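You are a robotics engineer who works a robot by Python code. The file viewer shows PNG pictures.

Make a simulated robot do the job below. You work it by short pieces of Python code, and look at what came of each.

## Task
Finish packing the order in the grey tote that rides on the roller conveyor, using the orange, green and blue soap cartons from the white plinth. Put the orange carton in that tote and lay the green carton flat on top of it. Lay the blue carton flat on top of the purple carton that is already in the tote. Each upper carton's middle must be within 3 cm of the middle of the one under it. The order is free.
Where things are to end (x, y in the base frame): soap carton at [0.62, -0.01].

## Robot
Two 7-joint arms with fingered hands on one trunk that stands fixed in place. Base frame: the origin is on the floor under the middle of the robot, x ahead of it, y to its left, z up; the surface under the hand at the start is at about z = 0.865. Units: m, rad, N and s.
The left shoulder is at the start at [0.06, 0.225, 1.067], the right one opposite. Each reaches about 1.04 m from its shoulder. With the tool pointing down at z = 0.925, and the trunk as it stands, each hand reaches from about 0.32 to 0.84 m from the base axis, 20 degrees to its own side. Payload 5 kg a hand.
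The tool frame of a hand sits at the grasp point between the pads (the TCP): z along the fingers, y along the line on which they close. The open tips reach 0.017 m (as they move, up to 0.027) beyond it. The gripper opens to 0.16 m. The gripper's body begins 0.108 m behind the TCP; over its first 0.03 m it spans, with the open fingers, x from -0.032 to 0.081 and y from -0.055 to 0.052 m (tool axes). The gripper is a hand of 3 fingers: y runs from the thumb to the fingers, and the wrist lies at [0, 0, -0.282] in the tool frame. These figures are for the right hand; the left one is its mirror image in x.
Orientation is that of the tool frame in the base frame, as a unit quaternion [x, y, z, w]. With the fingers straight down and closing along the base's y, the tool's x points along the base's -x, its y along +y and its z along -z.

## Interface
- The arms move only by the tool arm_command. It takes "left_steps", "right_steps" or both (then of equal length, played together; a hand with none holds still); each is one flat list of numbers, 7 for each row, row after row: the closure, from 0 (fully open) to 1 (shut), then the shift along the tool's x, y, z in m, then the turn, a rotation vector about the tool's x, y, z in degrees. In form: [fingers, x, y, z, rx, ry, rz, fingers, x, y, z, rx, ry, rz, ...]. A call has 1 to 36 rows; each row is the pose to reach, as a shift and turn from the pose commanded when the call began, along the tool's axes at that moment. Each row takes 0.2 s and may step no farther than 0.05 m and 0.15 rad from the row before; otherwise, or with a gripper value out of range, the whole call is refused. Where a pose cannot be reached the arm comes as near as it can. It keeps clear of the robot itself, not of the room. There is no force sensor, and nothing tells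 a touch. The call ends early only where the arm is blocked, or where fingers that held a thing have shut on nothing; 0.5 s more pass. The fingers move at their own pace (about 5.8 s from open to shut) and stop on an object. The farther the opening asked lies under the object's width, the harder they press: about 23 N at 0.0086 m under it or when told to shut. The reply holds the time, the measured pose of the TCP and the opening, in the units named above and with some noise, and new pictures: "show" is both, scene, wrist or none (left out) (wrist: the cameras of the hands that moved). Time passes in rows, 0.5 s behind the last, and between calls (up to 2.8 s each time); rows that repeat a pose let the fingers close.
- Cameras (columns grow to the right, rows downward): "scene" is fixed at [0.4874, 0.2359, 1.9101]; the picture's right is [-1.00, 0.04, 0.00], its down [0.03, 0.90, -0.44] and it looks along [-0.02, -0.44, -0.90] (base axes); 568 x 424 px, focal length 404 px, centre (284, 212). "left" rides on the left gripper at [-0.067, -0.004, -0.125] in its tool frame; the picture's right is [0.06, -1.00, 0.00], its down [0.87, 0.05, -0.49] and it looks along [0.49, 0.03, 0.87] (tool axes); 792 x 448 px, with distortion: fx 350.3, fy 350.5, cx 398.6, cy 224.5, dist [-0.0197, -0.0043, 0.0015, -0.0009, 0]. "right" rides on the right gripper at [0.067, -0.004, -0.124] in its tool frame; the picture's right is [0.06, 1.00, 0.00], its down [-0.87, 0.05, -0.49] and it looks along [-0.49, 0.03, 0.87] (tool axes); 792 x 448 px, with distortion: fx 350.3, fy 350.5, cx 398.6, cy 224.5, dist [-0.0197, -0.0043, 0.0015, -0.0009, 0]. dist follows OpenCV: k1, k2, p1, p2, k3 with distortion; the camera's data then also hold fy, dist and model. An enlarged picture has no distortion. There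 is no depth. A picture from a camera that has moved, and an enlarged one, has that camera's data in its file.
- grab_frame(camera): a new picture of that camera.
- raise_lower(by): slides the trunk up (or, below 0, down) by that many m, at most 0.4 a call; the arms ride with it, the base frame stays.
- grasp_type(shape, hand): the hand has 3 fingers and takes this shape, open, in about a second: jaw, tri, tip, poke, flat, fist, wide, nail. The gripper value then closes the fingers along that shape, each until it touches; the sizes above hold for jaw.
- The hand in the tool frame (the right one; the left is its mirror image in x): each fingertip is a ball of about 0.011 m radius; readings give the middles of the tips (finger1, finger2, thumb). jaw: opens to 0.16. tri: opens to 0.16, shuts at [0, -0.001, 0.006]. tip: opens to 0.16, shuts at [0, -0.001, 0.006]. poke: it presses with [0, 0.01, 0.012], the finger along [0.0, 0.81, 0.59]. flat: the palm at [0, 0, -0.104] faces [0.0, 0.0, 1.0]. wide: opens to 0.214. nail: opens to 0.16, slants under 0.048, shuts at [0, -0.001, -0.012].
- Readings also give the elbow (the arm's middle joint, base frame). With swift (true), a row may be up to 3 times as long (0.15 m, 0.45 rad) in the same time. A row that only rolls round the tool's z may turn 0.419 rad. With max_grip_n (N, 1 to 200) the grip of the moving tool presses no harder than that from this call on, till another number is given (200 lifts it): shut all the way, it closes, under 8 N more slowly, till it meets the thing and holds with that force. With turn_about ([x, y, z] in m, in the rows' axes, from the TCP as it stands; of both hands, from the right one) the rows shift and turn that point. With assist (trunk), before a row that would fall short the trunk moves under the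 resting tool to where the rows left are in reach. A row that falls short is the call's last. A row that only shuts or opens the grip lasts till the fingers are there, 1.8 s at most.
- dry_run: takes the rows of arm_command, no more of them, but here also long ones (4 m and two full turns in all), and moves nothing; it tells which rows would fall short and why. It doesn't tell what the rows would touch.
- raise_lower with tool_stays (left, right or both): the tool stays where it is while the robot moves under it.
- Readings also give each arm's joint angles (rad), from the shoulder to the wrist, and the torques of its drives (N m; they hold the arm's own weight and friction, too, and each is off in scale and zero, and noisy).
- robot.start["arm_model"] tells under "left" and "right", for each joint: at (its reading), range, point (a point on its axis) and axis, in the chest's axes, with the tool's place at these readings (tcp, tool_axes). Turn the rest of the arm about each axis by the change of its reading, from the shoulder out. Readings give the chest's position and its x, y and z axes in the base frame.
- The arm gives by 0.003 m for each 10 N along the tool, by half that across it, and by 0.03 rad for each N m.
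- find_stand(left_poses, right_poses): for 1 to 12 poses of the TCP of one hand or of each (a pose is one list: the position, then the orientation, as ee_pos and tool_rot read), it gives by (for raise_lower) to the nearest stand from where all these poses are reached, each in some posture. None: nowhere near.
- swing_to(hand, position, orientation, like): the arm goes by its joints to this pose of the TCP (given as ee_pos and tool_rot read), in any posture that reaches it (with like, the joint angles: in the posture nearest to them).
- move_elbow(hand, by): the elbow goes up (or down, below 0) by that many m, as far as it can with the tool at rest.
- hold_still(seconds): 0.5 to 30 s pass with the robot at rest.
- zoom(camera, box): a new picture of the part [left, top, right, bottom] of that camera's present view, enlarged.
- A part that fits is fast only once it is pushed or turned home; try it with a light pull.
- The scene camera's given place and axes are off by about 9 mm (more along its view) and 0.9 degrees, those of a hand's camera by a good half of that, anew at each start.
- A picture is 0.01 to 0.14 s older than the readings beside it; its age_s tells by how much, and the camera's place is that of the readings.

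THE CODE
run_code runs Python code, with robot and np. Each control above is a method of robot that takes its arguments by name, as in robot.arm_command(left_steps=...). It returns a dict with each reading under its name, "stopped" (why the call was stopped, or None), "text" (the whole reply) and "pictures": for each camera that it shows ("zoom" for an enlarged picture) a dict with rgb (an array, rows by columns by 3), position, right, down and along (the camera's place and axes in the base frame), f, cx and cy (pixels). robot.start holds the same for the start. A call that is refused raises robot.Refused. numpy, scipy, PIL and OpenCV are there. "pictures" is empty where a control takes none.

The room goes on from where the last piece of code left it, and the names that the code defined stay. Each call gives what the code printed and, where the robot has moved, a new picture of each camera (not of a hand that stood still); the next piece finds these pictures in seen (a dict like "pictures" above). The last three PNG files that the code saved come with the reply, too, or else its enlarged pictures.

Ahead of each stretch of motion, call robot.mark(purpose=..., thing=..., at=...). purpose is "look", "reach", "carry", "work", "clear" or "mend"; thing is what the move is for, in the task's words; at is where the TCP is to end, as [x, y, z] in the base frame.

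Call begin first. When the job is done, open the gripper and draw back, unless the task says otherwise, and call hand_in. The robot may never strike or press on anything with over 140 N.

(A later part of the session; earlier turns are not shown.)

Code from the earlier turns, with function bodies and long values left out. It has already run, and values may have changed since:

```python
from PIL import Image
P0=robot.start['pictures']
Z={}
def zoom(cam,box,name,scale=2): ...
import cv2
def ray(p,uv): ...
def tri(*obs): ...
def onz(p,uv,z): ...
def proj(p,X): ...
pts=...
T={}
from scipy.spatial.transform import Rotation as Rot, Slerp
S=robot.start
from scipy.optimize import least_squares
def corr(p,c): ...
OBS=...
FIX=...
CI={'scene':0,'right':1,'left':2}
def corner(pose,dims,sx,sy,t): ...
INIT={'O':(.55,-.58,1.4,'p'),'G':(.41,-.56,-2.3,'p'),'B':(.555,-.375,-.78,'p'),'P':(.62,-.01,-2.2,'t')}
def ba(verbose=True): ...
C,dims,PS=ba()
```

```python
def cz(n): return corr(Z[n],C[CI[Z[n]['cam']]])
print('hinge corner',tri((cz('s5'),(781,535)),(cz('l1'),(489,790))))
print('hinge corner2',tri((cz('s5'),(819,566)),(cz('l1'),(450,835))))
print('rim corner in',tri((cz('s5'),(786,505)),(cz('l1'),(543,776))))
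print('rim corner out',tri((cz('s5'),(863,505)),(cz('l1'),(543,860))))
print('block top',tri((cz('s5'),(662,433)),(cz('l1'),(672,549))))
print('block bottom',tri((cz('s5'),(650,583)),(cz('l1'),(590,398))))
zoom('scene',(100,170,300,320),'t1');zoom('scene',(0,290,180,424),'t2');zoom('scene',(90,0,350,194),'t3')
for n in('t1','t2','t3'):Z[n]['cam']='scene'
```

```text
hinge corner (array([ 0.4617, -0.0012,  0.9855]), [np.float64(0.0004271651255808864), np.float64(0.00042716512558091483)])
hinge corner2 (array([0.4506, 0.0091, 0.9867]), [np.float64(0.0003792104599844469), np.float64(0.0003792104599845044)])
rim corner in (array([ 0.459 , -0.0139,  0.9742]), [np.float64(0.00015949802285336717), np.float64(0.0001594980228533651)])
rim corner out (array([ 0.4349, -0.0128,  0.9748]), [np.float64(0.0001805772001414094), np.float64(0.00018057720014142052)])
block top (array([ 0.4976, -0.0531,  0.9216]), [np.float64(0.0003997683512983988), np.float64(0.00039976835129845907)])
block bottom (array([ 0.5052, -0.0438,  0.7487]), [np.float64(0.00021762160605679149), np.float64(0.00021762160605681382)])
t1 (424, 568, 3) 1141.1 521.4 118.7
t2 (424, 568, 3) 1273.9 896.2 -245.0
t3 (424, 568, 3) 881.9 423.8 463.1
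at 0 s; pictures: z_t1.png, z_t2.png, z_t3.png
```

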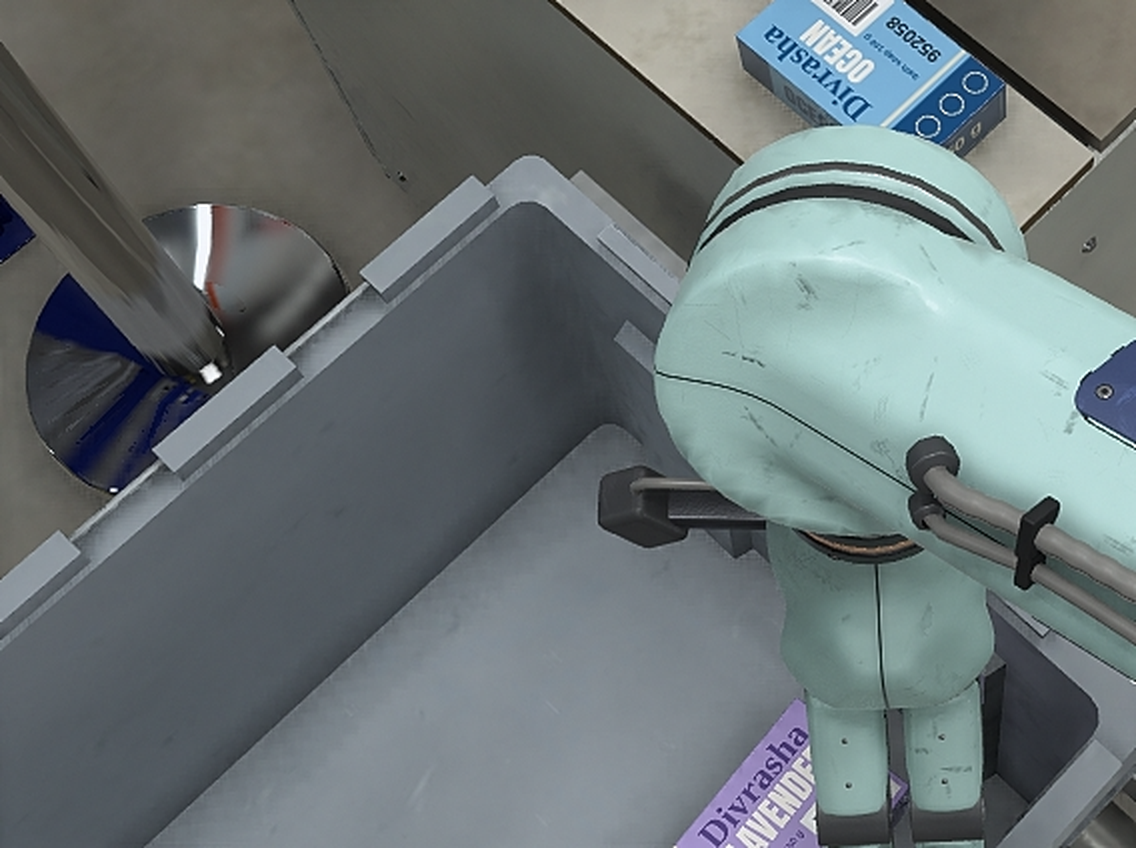

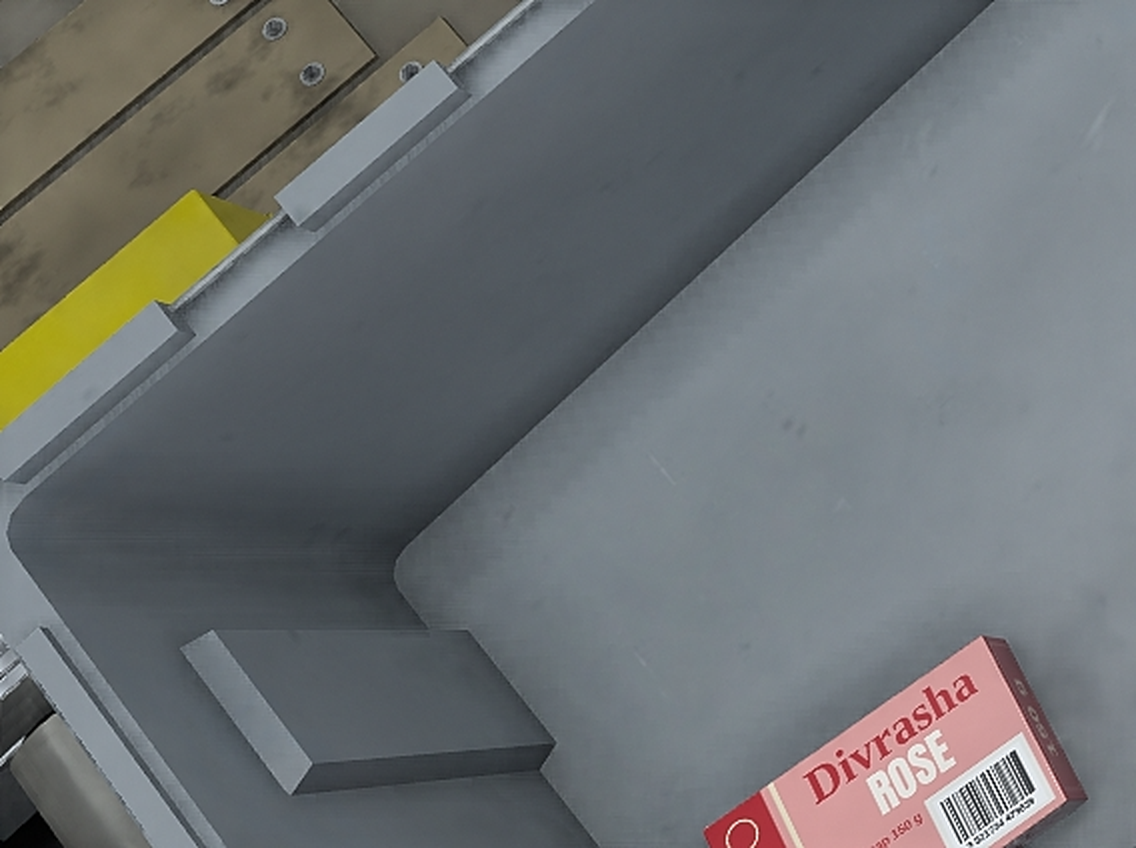

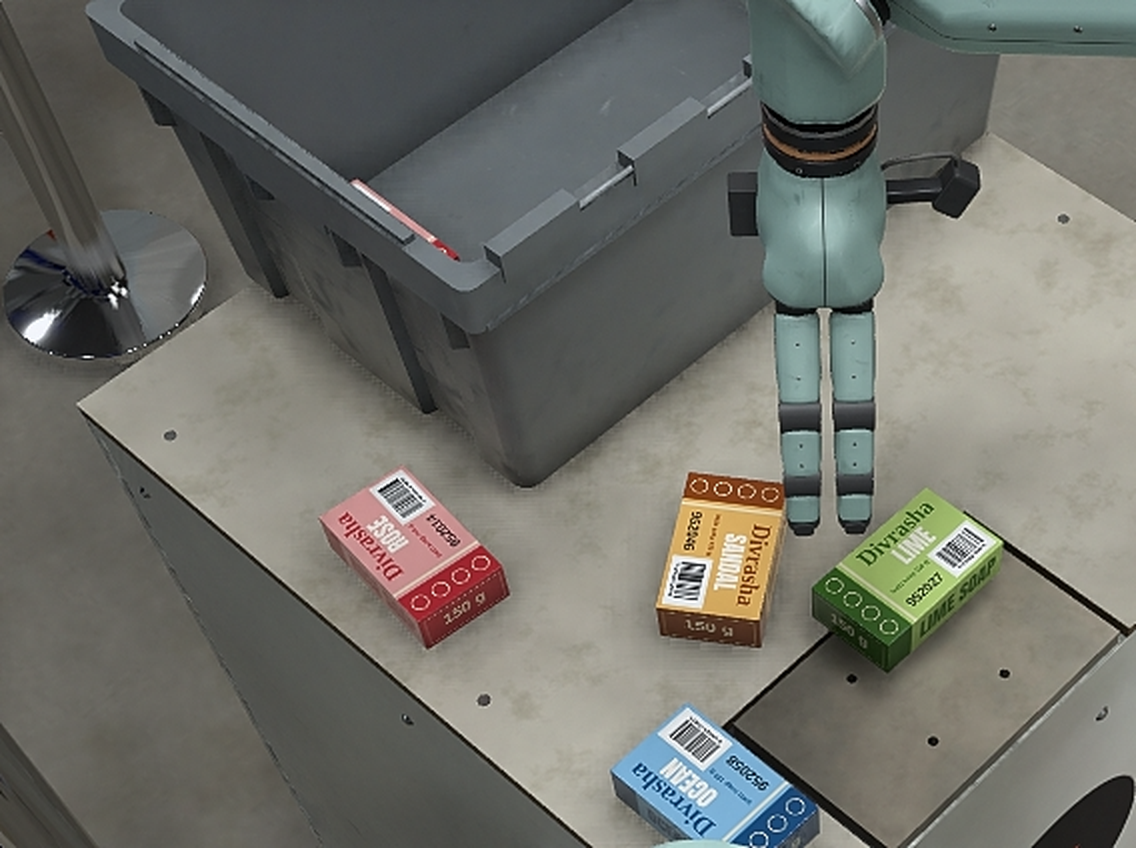

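```python
zr,zf=0.975,0.741
rim=[np.array([0.459,-0.0139,zr]),onz(cz('t1'),(526,201),zr),onz(cz('t2'),(7,528),zr)]
rim.append(rim[0]+rim[2]-rim[1])
flo=[onz(cz('l1'),(517,467),zf),onz(cz('t1'),(610,423),zf),onz(cz('t2'),(394,572),zf)];flo.append(flo[0]+flo[2]-flo[1])
print(np.array(rim),np.array(flo))
print('near wall floor',onz(cz('l1'),(0,20),zf),onz(cz('l1'),(480,450),zf),'rim',onz(cz('l1'),(0,372),zr),onz(cz('l1'),(490,765),zr))
print('end wall floor',onz(cz('l1'),(940,0),zf),onz(cz('l1'),(730,245),zf),'rim',onz(cz('l1'),(1350,0),zr),onz(cz('l1'),(580,760),zr))
blk=[onz(cz('l1'),(697,236),zf),onz(cz('l1'),(581,371),zf),onz(cz('l1'),(652,515),.9216),onz(cz('l1'),(833,323),.9216)];print('blk',np.array(blk))
red=[onz(cz('t2'),uv,zf+.034) for uv in[(982,636),(1066,799),(704,832)]];print('red',np.array(red))
ot=[onz(cz('t3'),uv,0.867+0.24) for uv in[(90,15),(470,300),(750,85)]];print('other tote rim',np.array(ot))
ob=[onz(cz('t3'),uv,0.867) for uv in[(270,296),(527,488),(988,130)]];print('other tote base',np.array(ob))
red2=[onz(cz('t3'),uv,.901) for uv in[(402,466),(500,565),(418,622),(319,516)]];print(np.array(red2))
zoom('right',(0,0,400,448),'r3');Z['r3']['cam']='right'
zoom('right',(392,0,792,448),'r4');Z['r4']['cam']='right'
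def top(extra=[]):
    im=np.full((1500,1000,3),255,np.uint8)
    f=lambda X:(int((X[0]-.2)*1000),int((0.5-X[1])*1000))
    def poly(P,c,cl=True): cv2.polylines(im,[np.array([f(x) for x in P])],cl,c,2)
    poly(rim,(0,0,0));poly(flo,(128,128,128));poly(blk,(0,0,0));poly(red,(255,0,0));poly(red2,(255,0,0));poly(ot,(0,0,0),False);poly(ob,(128,128,128),False)
    for k,c in zip('OGBP',[(255,140,0),(0,160,0),(0,0,255),(160,0,200)]):
        poly([corner(PS[k],dims,a,b,1) for a,b in[(1,1),(1,-1),(-1,-1),(-1,1)]],c)
    for P,c in extra: poly(P,c)
    Image.fromarray(im).save('top.png')
top()
```

```text
[[ 0.459  -0.0139  0.975 ]
 [ 0.7135 -0.2679  0.975 ]
 [ 1.108   0.1289  0.975 ]
 [ 0.8534  0.3829  0.975 ]] [[ 0.4787 -0.0137  0.741 ]
 [ 0.7134 -0.2499  0.741 ]
 [ 1.0892  0.1284  0.741 ]
 [ 0.8545  0.3645  0.741 ]]
near wall floor [0.6431 0.156  0.741 ] [0.4864 0.0008 0.741 ] rim [0.562  0.0948 0.975 ] [ 0.4633 -0.0012  0.975 ]
end wall floor [ 0.628  -0.1677  0.741 ] [ 0.5557 -0.0979  0.741 ] rim [ 0.61   -0.1689  0.975 ] [ 0.4632 -0.0233  0.975 ]
blk [[ 0.5595 -0.0855  0.741 ]
 [ 0.5143 -0.0409  0.741 ]
 [ 0.5074 -0.0473  0.9216]
 [ 0.5524 -0.0919  0.9216]]
red [[0.8247 0.1661 0.775 ]
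 [0.7849 0.2279 0.775 ]
 [0.9287 0.2336 0.775 ]]
other tote rim [[ 0.9719 -0.9014  1.107 ]
 [ 0.6938 -0.6212  1.107 ]
 [ 0.5151 -0.8109  1.107 ]]
other tote base [[ 0.9158 -0.8832  0.867 ]
 [ 0.6994 -0.6752  0.867 ]
 [ 0.318  -1.052   0.867 ]]
[[ 0.7863 -0.6708  0.901 ]
 [ 0.7094 -0.5761  0.901 ]
 [ 0.7651 -0.5283  0.901 ]
 [ 0.8437 -0.6263  0.901 ]]
r3 (447, 792, 3) 332.2 403.2 225.5
r4 (447, 792, 3) 330.9 390.3 225.5
at 0 s; pictures: z_r3.png, z_r4.png, top.png
```

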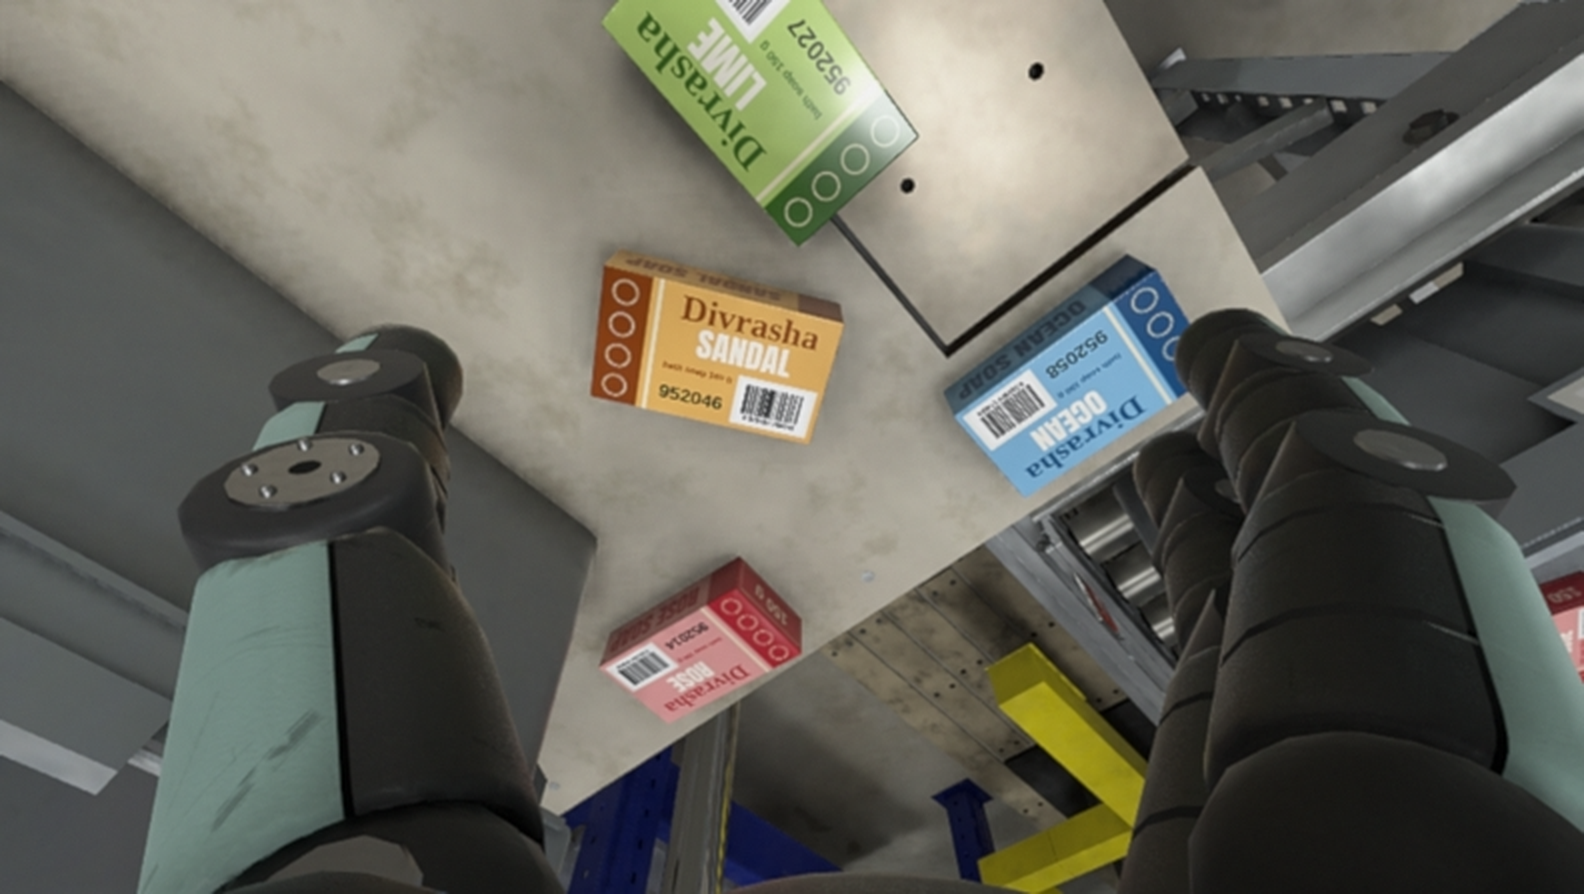

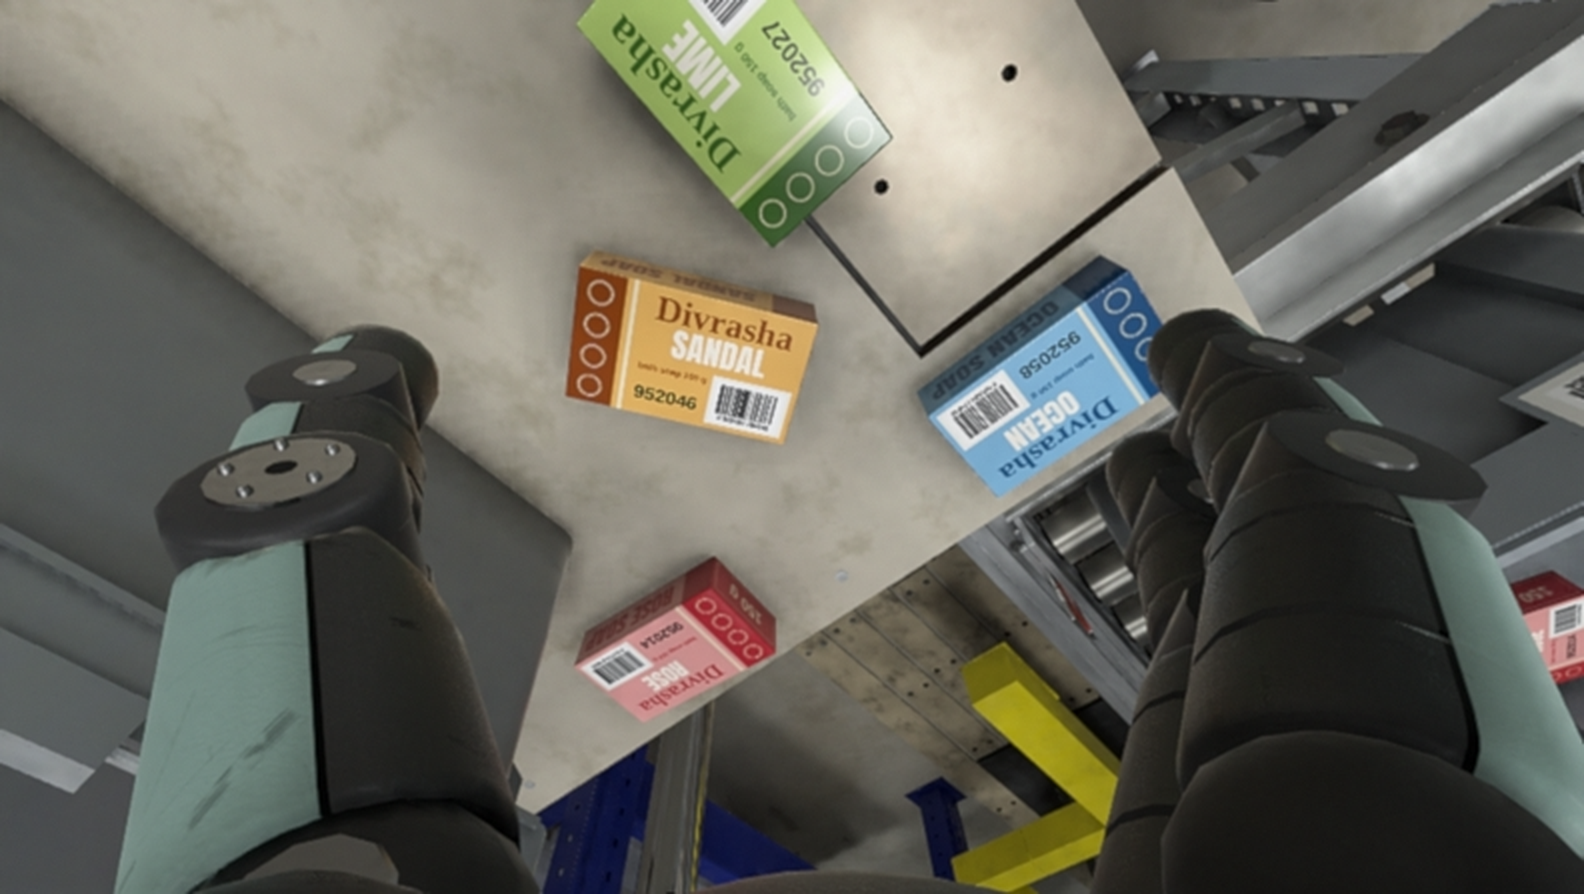

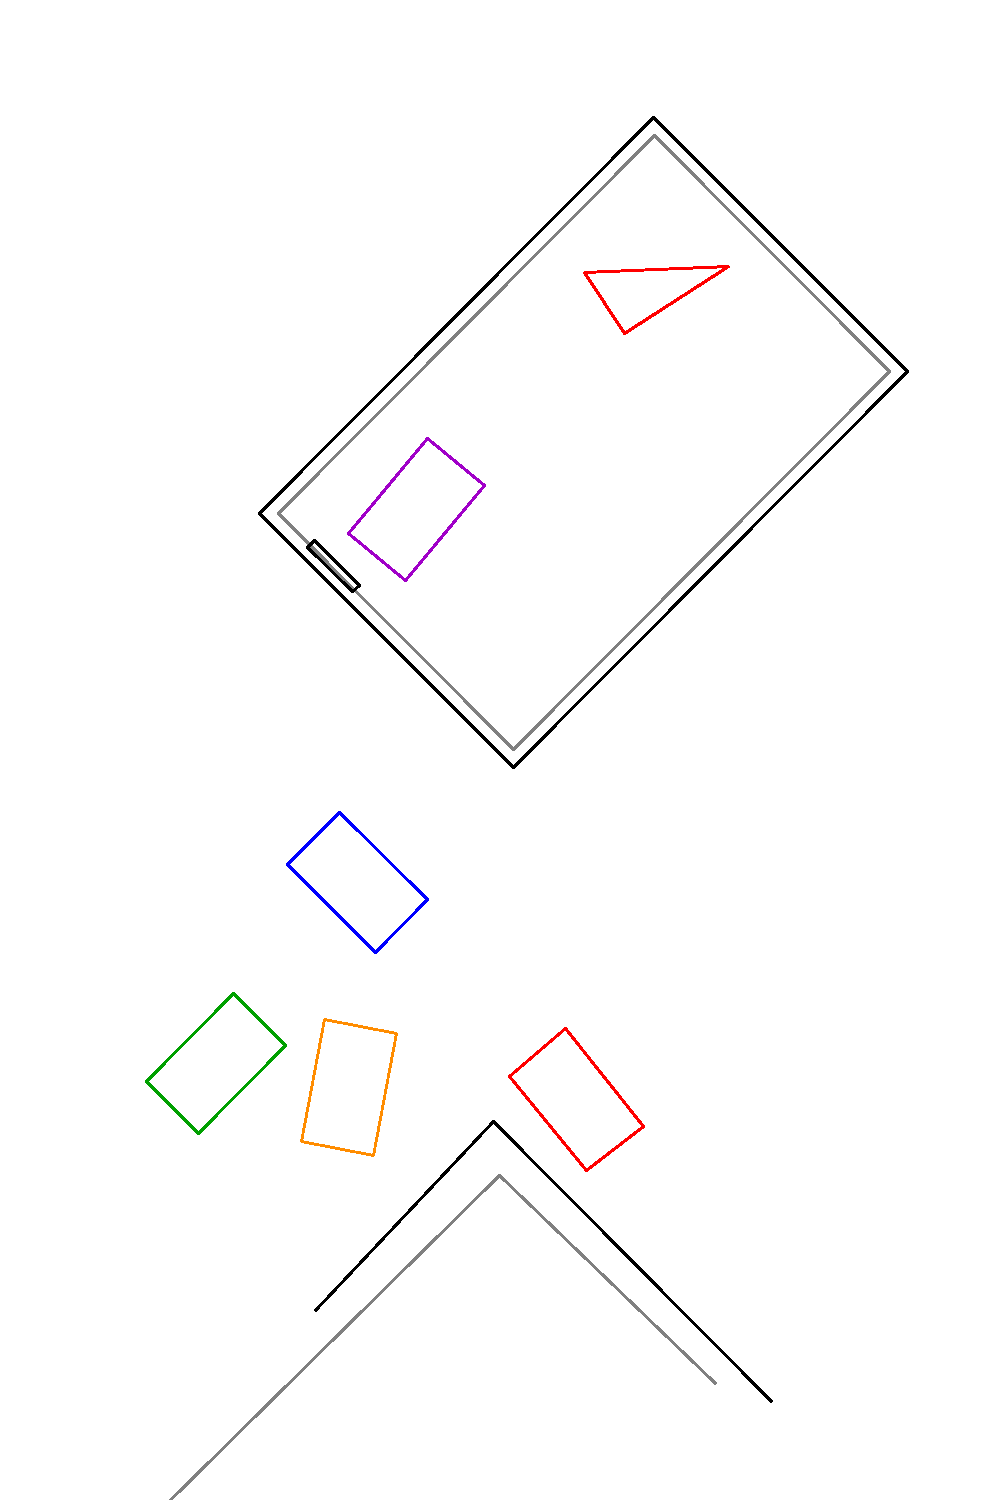

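```python
from scipy.interpolate import BSpline
def Rpsi(deg):
    a=np.radians(deg);x=np.array([np.cos(a),np.sin(a),0]);z=np.array([0,0,-1.])
    return Rot.from_matrix(np.array([x,np.cross(z,x),z]).T)
CMD={h:[np.array(S[h+'_ee_pos']),Rpsi(180),180.] for h in('left','right')}
def path(way,blend=0.06,vmax=0.042,wmax=7.0,n=None,acc=3):
    """way: list of [x,y,z,psi]; rounded corners, eased speed"""
    W=np.array(way,float);pts=[W[0]]
    bl=blend if hasattr(blend,'__len__') else [blend]*(len(W)-2)
    for i in range(1,len(W)-1):
        a,b,c=W[i-1],W[i],W[i+1];la,lc=np.linalg.norm((a-b)[:3]),np.linalg.norm((c-b)[:3])
        p=b+(a-b)*min(bl[i-1]/la,.5 if i>1 else .9);q=b+(c-b)*min(bl[i-1]/lc,.5 if i<len(W)-2 else 1.)
        pts+=[(1-t)**2*p+2*t*(1-t)*b+t*t*q for t in np.linspace(0,1,20)]
    pts.append(W[-1]);P=np.array(pts);d=np.diff(P,axis=0)
    s=np.r_[0,np.cumsum(np.maximum(np.linalg.norm(d[:,:3],axis=1)/vmax,np.abs(d[:,3])/wmax))]
    N=n or int(np.ceil(s[-1]+acc))
    k=np.arange(N)+.5;v=np.minimum(1,np.minimum(k,N-k)/acc);u=np.cumsum(v)/v.sum()*s[-1]
    return np.array([np.interp(u,s,P[:,j]) for j in range(4)]).T
def rows(h,P,g):
    p0,R0,_=CMD[h];g=np.broadcast_to(g,len(P));out=[]
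    for w,gg in zip(P,g):
        out+=[float(gg)]+list(R0.inv().apply(w[:3]-p0))+list(np.degrees((R0.inv()*Rpsi(w[3])).as_rotvec()))
    return [float(x) for x in out]
def cur(h): return list(CMD[h][0])+[CMD[h][2]]
def go(P,g,PL=None,**kw):
    global last
    a=dict(right_steps=rows('right',P,g))
    if PL is not None:a['left_steps']=rows('left',PL,0)
    r=robot.arm_command(**a,**kw);last=r
    CMD['right']=[np.array(P[-1][:3]),Rpsi(P[-1][3]),P[-1][3]]
    if PL is not None: CMD['left']=[np.array(PL[-1][:3]),Rpsi(PL[-1][3]),PL[-1][3]]
    print('stopped',r['stopped'],'t',r['time_s'],'cmd',np.array(P[-1]),'err',np.array(r['right_ee_pos'])-P[-1][:3],'rot err',np.degrees((Rot.from_quat(r['right_tool_rot'])*CMD['right'][1].inv()).as_rotvec()))
    for k in('right_width','right_fingertips','right_joint angles','right_joint torques','right_elbow','chest position'):print(' ',k,r[k])
    if r['stopped']:print(r['text'])
    return r
poses=[(.557,-.382,.895,135),(.6165,-.0097,.80,50),(.549,-.588,.895,79),(.728,-.106,.768,45),(.416,-.564,.895,45),(.728,-.106,1.06,45),(.6165,-.0097,1.06,50),(.416,-.564,1.06,45)]
print(robot.find_stand(right_poses=[list(p[:3])+list(Rpsi(p[3]).as_quat()) for p in poses])['text'])
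B=PS['B']
P1=path([cur('right'),[B[0],B[1],1.04,135.1],[B[0],B[1],0.965,135.1]],blend=.07)
PL1=path([cur('left'),[.44,.27,1.13,180]],n=len(P1))
print(P1,PL1)
print(robot.dry_run(right_steps=rows('right',P1,.35),left_steps=rows('left',PL1,0))['text'])
seq=np.array([[.557,-.382,.895,135],[.557,-.382,1.06,135],[.6165,-.0097,1.06,50],[.6165,-.0097,.8,50],[.6165,-.0097,1.06,50],[.549,-.588,1.04,79],[.549,-.588,.895,79],[.549,-.588,1.04,79],[.728,-.106,1.06,45],[.728,-.106,.765,45]])
print(robot.dry_run(right_steps=rows('right',seq,.35),left_steps=rows('left',np.repeat(PL1[-1:],len(seq),0),0))['text'])
```

```text
by: None
[[  0.4774  -0.537    1.101  178.9182]
 [  0.4833  -0.5255   1.0965 175.6727]
 [  0.4931  -0.5064   1.0889 170.2637]
 [  0.5049  -0.4835   1.0799 163.7728]
 [  0.5167  -0.4605   1.0709 157.2819]
 [  0.5286  -0.4376   1.0617 150.791 ]
 [  0.5404  -0.4147   1.0482 144.3001]
 [  0.5515  -0.393    1.0214 138.1623]
 [  0.5564  -0.3836   0.9909 135.5124]
 [  0.5571  -0.3822   0.9715 135.1095]
 [  0.5571  -0.3822   0.965  135.1   ]] [[  0.5308   0.0011   1.1148 180.    ]
 [  0.525    0.0183   1.1158 180.    ]
 [  0.5153   0.0469   1.1174 180.    ]
 [  0.5037   0.0812   1.1193 180.    ]
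 [  0.4921   0.1155   1.1213 180.    ]
 [  0.4806   0.1499   1.1232 180.    ]
 [  0.469    0.1842   1.1252 180.    ]
 [  0.4574   0.2185   1.1271 180.    ]
 [  0.4477   0.2471   1.1287 180.    ]
 [  0.4419   0.2643   1.1297 180.    ]
 [  0.44     0.27     1.13   180.    ]]
every row is in reach
left fingertips at the last pose, as now bent (base frame): [[0.454, 0.361, 1.125], [0.424, 0.361, 1.125], [0.439, 0.178, 1.126]]
right fingertips at the last pose, as now bent (base frame): [[0.609, -0.306, 0.958], [0.63, -0.328, 0.958], [0.491, -0.446, 0.96]]
every row is in reach
left fingertips at the last pose, as now bent (base frame): [[0.454, 0.361, 1.125], [0.424, 0.361, 1.125], [0.439, 0.178, 1.126]]
right fingertips at the last pose, as now bent (base frame): [[0.802, -0.158, 0.759], [0.78, -0.179, 0.759], [0.662, -0.039, 0.761]]
at 0 s; pictures: scene
```

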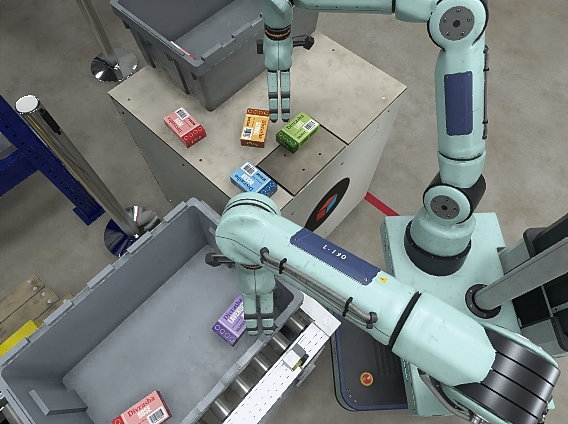

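```python
for p in poses: print(p,robot.find_stand(right_poses=[list(p[:3])+list(Rpsi(p[3]).as_quat())])['text'])
seq=np.array([[.549,-.588,1.04,79],[.728,-.106,1.06,45],[.416,-.564,1.04,45],[.416,-.564,.895,45],[.416,-.564,1.04,45],[.728,-.106,1.06,45],[.728,-.106,.8,45]])
print(robot.dry_run(right_steps=rows('right',seq,.35),left_steps=rows('left',np.repeat(PL1[-1:],len(seq),0),0))['text'])
```

```text
(0.557, -0.382, 0.895, 135) by: 0.0
(0.6165, -0.0097, 0.8, 50) by: 0.1
(0.549, -0.588, 0.895, 79) by: 0.1
(0.728, -0.106, 0.768, 45) by: 0.0
(0.416, -0.564, 0.895, 45) by: 0.0
(0.728, -0.106, 1.06, 45) by: 0.1
(0.6165, -0.0097, 1.06, 50) by: None
(0.416, -0.564, 1.06, 45) by: 0.0
every row is in reach
left fingertips at the last pose, as now bent (base frame): [[0.454, 0.361, 1.125], [0.424, 0.361, 1.125], [0.439, 0.178, 1.126]]
right fingertips at the last pose, as now bent (base frame): [[0.802, -0.158, 0.794], [0.78, -0.179, 0.794], [0.662, -0.039, 0.796]]
at 0 s; pictures: scene
```

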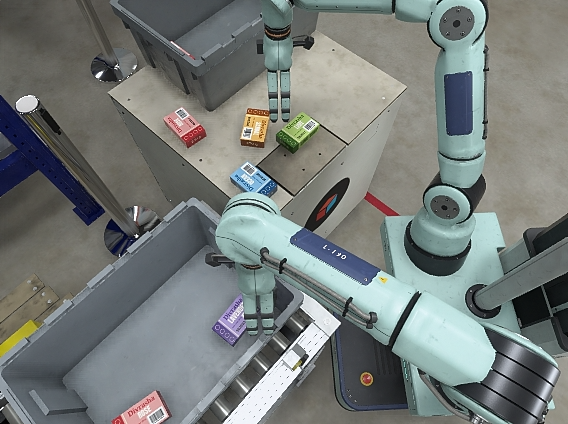

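```python
robot.mark(purpose='reach',thing='blue soap carton',at=[float(B[0]),float(B[1]),0.9])
r=go(P1,.33,PL=PL1)
```

```text
stopped None t 2.7 cmd [  0.5571  -0.3822   0.965  135.1   ] err [-0.0003  0.0031 -0.0006] rot err [-0.1059  0.0437 -0.1282]
  right_width 0.1071
  right_fingertips [[0.0152, 0.0639, 0.0059], [-0.0156, 0.0641, 0.0064], [-0.0001, -0.0664, 0.0051]]
  right_joint angles [0.398, 0.368, 0.295, 1.731, -0.871, 1.264, -1.004]
  right_joint torques [-8.76, -17.43, 8.58, -6.27, 0.1, -0.08, 0.04]
  right_elbow [0.2276, -0.4038, 1.384]
  chest position [-0.0006, -0.0006, 1.0677]
at 3 s; pictures: scene, right, left
```

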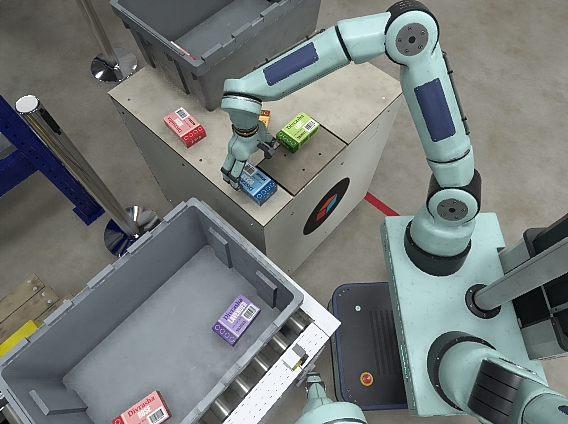

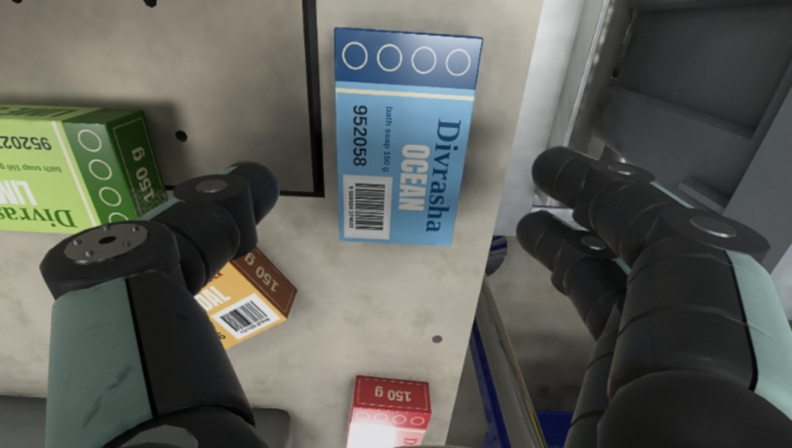

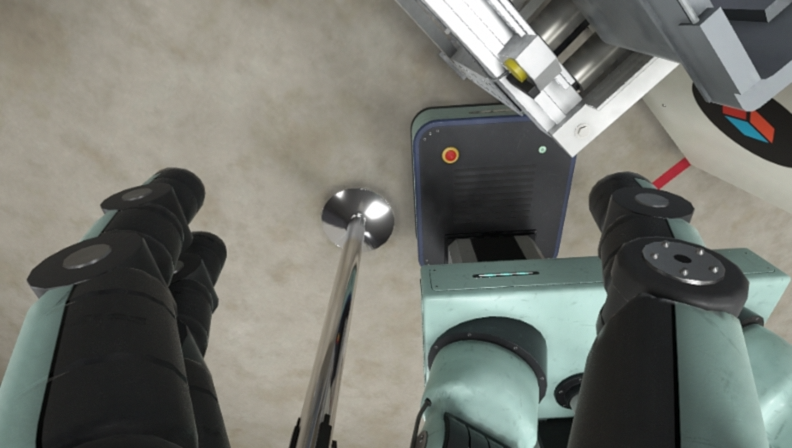

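```python
def zoom(cam,box,name,scale=2):
    r=robot.zoom(camera=cam,box=list(box))
    p=r['pictures']['zoom']; Z[name]=p;p['cam']=cam;p['scale']=scale
    im=Image.fromarray(p['rgb']);im=im.resize((im.width*scale,im.height*scale),Image.LANCZOS);im.save(f'z_{name}.png')
    print(name,p['position'],r.get('right_ee_pos'))
    return p
def pred(n,k,pose=None):
    for sx in(-1,1):
        for sy in(-1,1): print(k,sx,sy,proj(cz(n),corner(PS[k] if pose is None else pose,dims,sx,sy,1)).round(),proj(cz(n),corner(PS[k] if pose is None else pose,dims,sx,sy,0)).round())
zoom('right',(0,0,620,350),'r5');pred('r5','B');pred('r5','G');pred('r5','O')
zoom('scene',(190,280,285,351),'s6');pred('s6','P')
```

```text
r5 [ 0.5063 -0.3351  1.0895] None
B -1 -1 [875. 104.] [896. 103.]
B -1 1 [1234.  129.] [1203.  124.]
B 1 -1 [887. 620.] [902. 561.]
B 1 1 [1154.  633.] [1139.  573.]
G -1 -1 [313. 332.] [406. 301.]
G -1 1 [409. 607.] [478. 549.]
G 1 -1 [-256.  300.] [-85. 272.]
G 1 1 [-67. 585.] [ 58. 528.]
O -1 -1 [481. 943.] [529. 866.]
O -1 1 [297. 810.] [369. 739.]
O 1 -1 [757. 809.] [783. 738.]
O 1 1 [586. 641.] [634. 581.]
s6 [0.4874 0.2359 1.9101] None
P -1 -1 [501. 780.] [518. 801.]
P -1 1 [260. 579.] [283. 605.]
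P 1 -1 [843. 347.] [850. 379.]
P 1 1 [605. 161.] [618. 197.]
at 3 s; pictures: z_r5.png, z_s6.png
```

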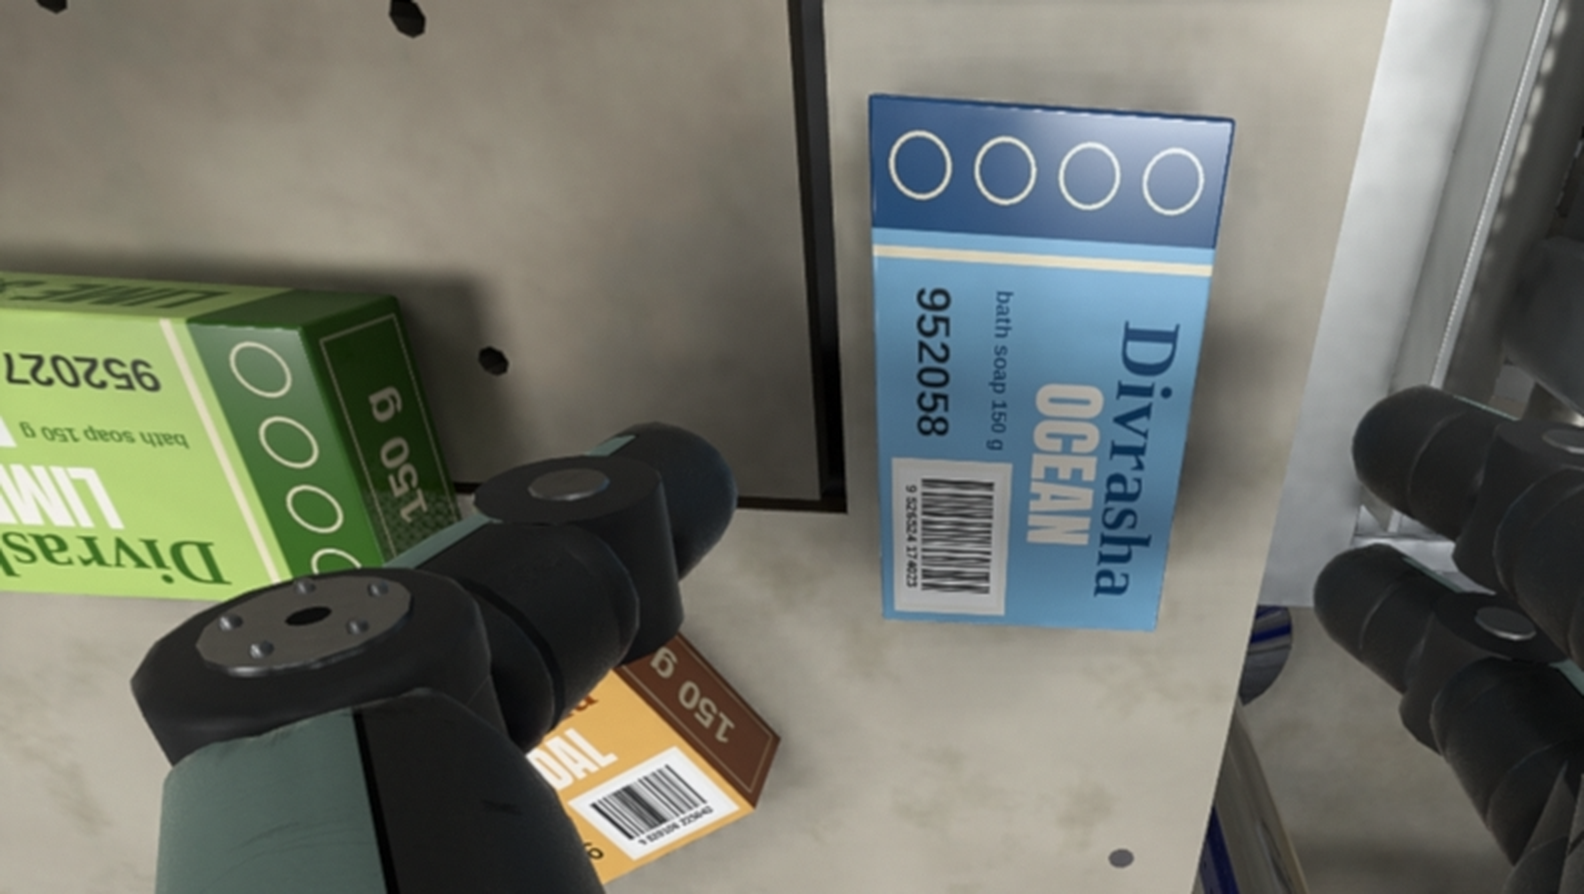

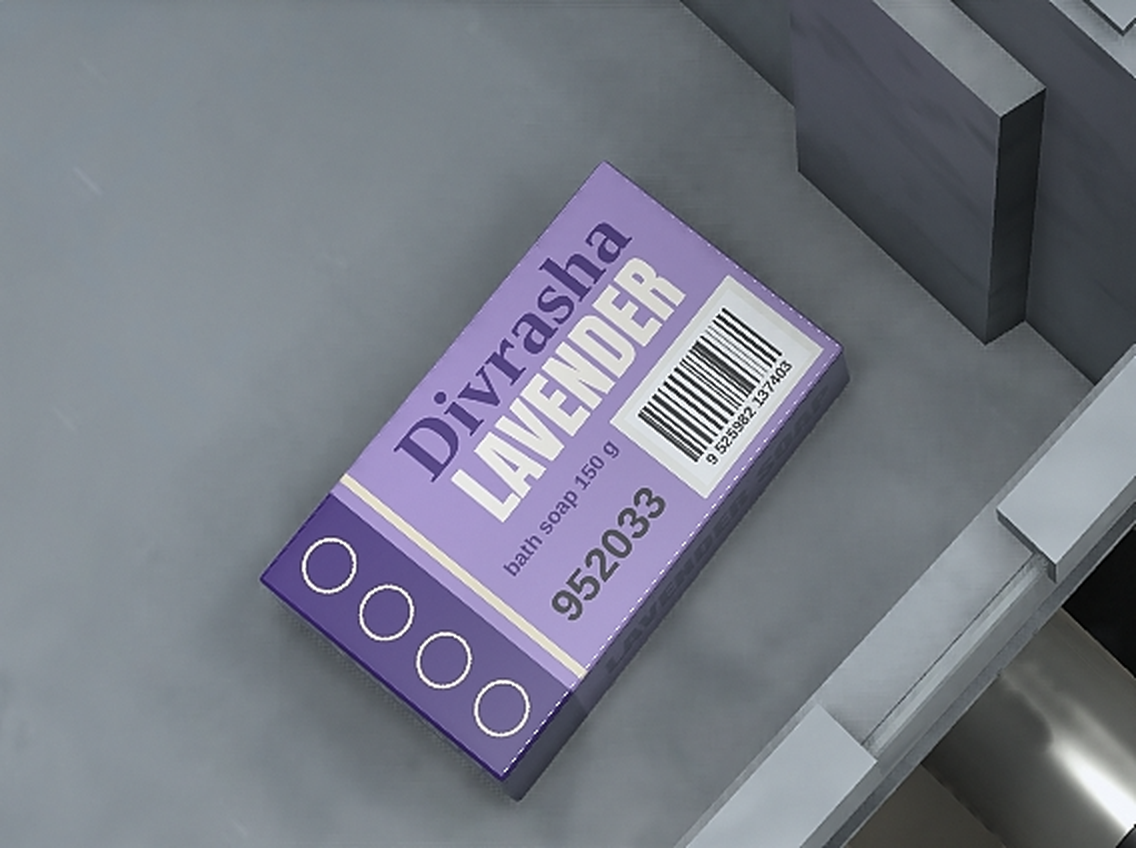

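```python
OBS+=[('B',-1,-1,1,'r5',(869,95)),('B',-1,1,1,'r5',(1235,119)),('B',1,-1,1,'r5',(884,619)),('B',1,1,1,'r5',(1156,630)),('G',-1,-1,1,'r5',(300,327)),('G',-1,-1,0,'r5',(397,296)),('O',1,-1,1,'r5',(755,808)),('O',1,-1,0,'r5',(780,738))]
C,dims,PS=ba()
print(last['right_ee_pos'],last['left_ee_pos'],CMD['left'][0])
```

```text
cost 18.784813780352817 
 [[-0.0046 -0.0094 -0.0079  0.0052  0.0012  0.0047]
 [-0.0037  0.0087 -0.0077 -0.0049  0.0069  0.0053]
 [ 0.0006 -0.0002 -0.0023  0.0028  0.0011  0.0054]] 
dims [0.1235 0.0735 0.0338] sd [0.0003 0.0003 0.0004 0.0026 0.0037 0.0008 0.0008 0.004 ]
O [ 0.5491 -0.5848  0.8707] 79.18933055653665
G [ 0.4169 -0.5613  0.8707] -134.78428146575752
B [ 0.5573 -0.3803  0.8707] -44.812679440961475
P [ 0.6163 -0.0093  0.7447] -129.80158769520867
[0.5568, -0.3791, 0.9644] [0.4382, 0.2719, 1.1307] [0.44 0.27 1.13]
at 3 s; pictures: none, as the robot has not moved
```

```python
ZG=0.892
P=path([cur('right'),[.5575,-.382,ZG,135.2]],vmax=.025,acc=2)
P=np.vstack([P,P[-1]]);g=np.r_[np.full(len(P)-1,.38),1]
r=go(P,g,max_grip_n=16)
```

```text
stopped None t 6.1 cmd [  0.5575  -0.382    0.892  135.2   ] err [-0.0021  0.0021  0.0008] rot err [0.     0.     0.0273]
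  right_width 0.0692
  right_fingertips [[0.0146, 0.0488, 0.0064], [-0.0152, 0.0456, 0.0061], [0.0, -0.0449, 0.0055]]
  right_joint angles [0.442, 0.459, 0.291, 1.805, -0.897, 1.079, -0.88]
  right_joint torques [-9.54, -18.27, 8.77, -5.77, -0.01, -0.13, 0.14]
  right_elbow [0.2572, -0.4192, 1.3591]
  chest position [-0.0007, -0.0008, 1.0678]
at 6 s; pictures: scene, right
```

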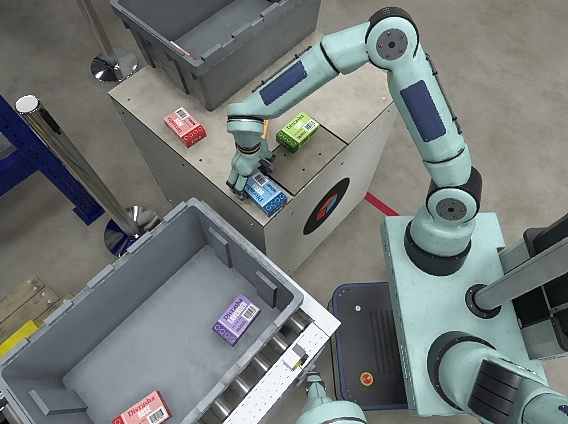

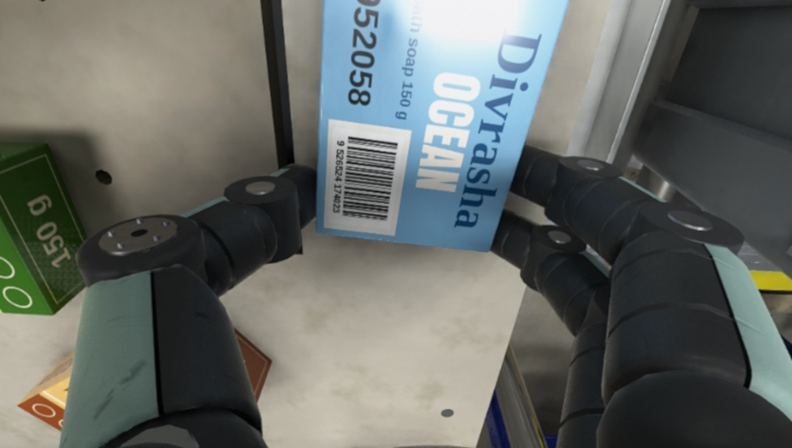

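```python
zoom('scene',(205,150,300,221),'s7');pred('s7','B')
zoom('right',(130,0,700,322),'r6');pred('r6','B')
print(last['text'])
```

```text
s7 [0.4874 0.2359 1.9101] None
B -1 -1 [865. 416.] [867. 484.]
B -1 1 [656. 613.] [663. 677.]
B 1 -1 [505. 129.] [516. 202.]
B 1 1 [295. 314.] [311. 384.]
r6 [ 0.5057 -0.3358  1.0167] None
B -1 -1 [481.  94.] [535.  93.]
B -1 1 [1118.  136.] [1037.  126.]
B 1 -1 [535. 889.] [565. 770.]
B 1 1 [944. 903.] [913. 784.]
time_s: 6.1
left_ee_pos: [0.4386, 0.2703, 1.1293]
left_tool_rot: [-0.001, 1.0, 0.0, 0.0]
left_width: 0.1599
left_shape: jaw
left_fingertips: [[-0.0149, 0.0907, 0.0057], [0.0146, 0.0911, 0.0062], [0.0005, -0.0918, 0.0054]]
left_joint angles: [-0.433, -0.01, -0.236, 1.866, -0.843, 1.639, 1.363]
left_joint torques: [-3.23, -5.19, 3.36, -7.33, -0.02, -0.05, 0.04]
left_elbow: [0.093, 0.3596, 1.4447]
right_ee_pos: [0.5554, -0.3799, 0.8928]
right_tool_rot: [0.381, 0.925, 0.0, 0.0]
right_width: 0.0692
right_shape: jaw
right_fingertips: [[0.0146, 0.0488, 0.0064], [-0.0152, 0.0456, 0.0061], [0.0, -0.0449, 0.0055]]
right_joint angles: [0.442, 0.459, 0.291, 1.805, -0.897, 1.079, -0.88]
right_joint torques: [-9.54, -18.27, 8.77, -5.77, -0.01, -0.13, 0.14]
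right_elbow: [0.2572, -0.4192, 1.3591]
right joints allow a turn about the tool's z of: [6.283, -2.269]
trunk travel left (down, up): [-0.455, 0.135]
chest position: [-0.0007, -0.0008, 1.0678]
chest axes: [[1.0, 0.0, -0.0001], [0.0, 1.0, 0.0001], [0.0001, -0.0001, 1.0]]
at 6 s; pictures: z_s7.png, z_r6.png
```

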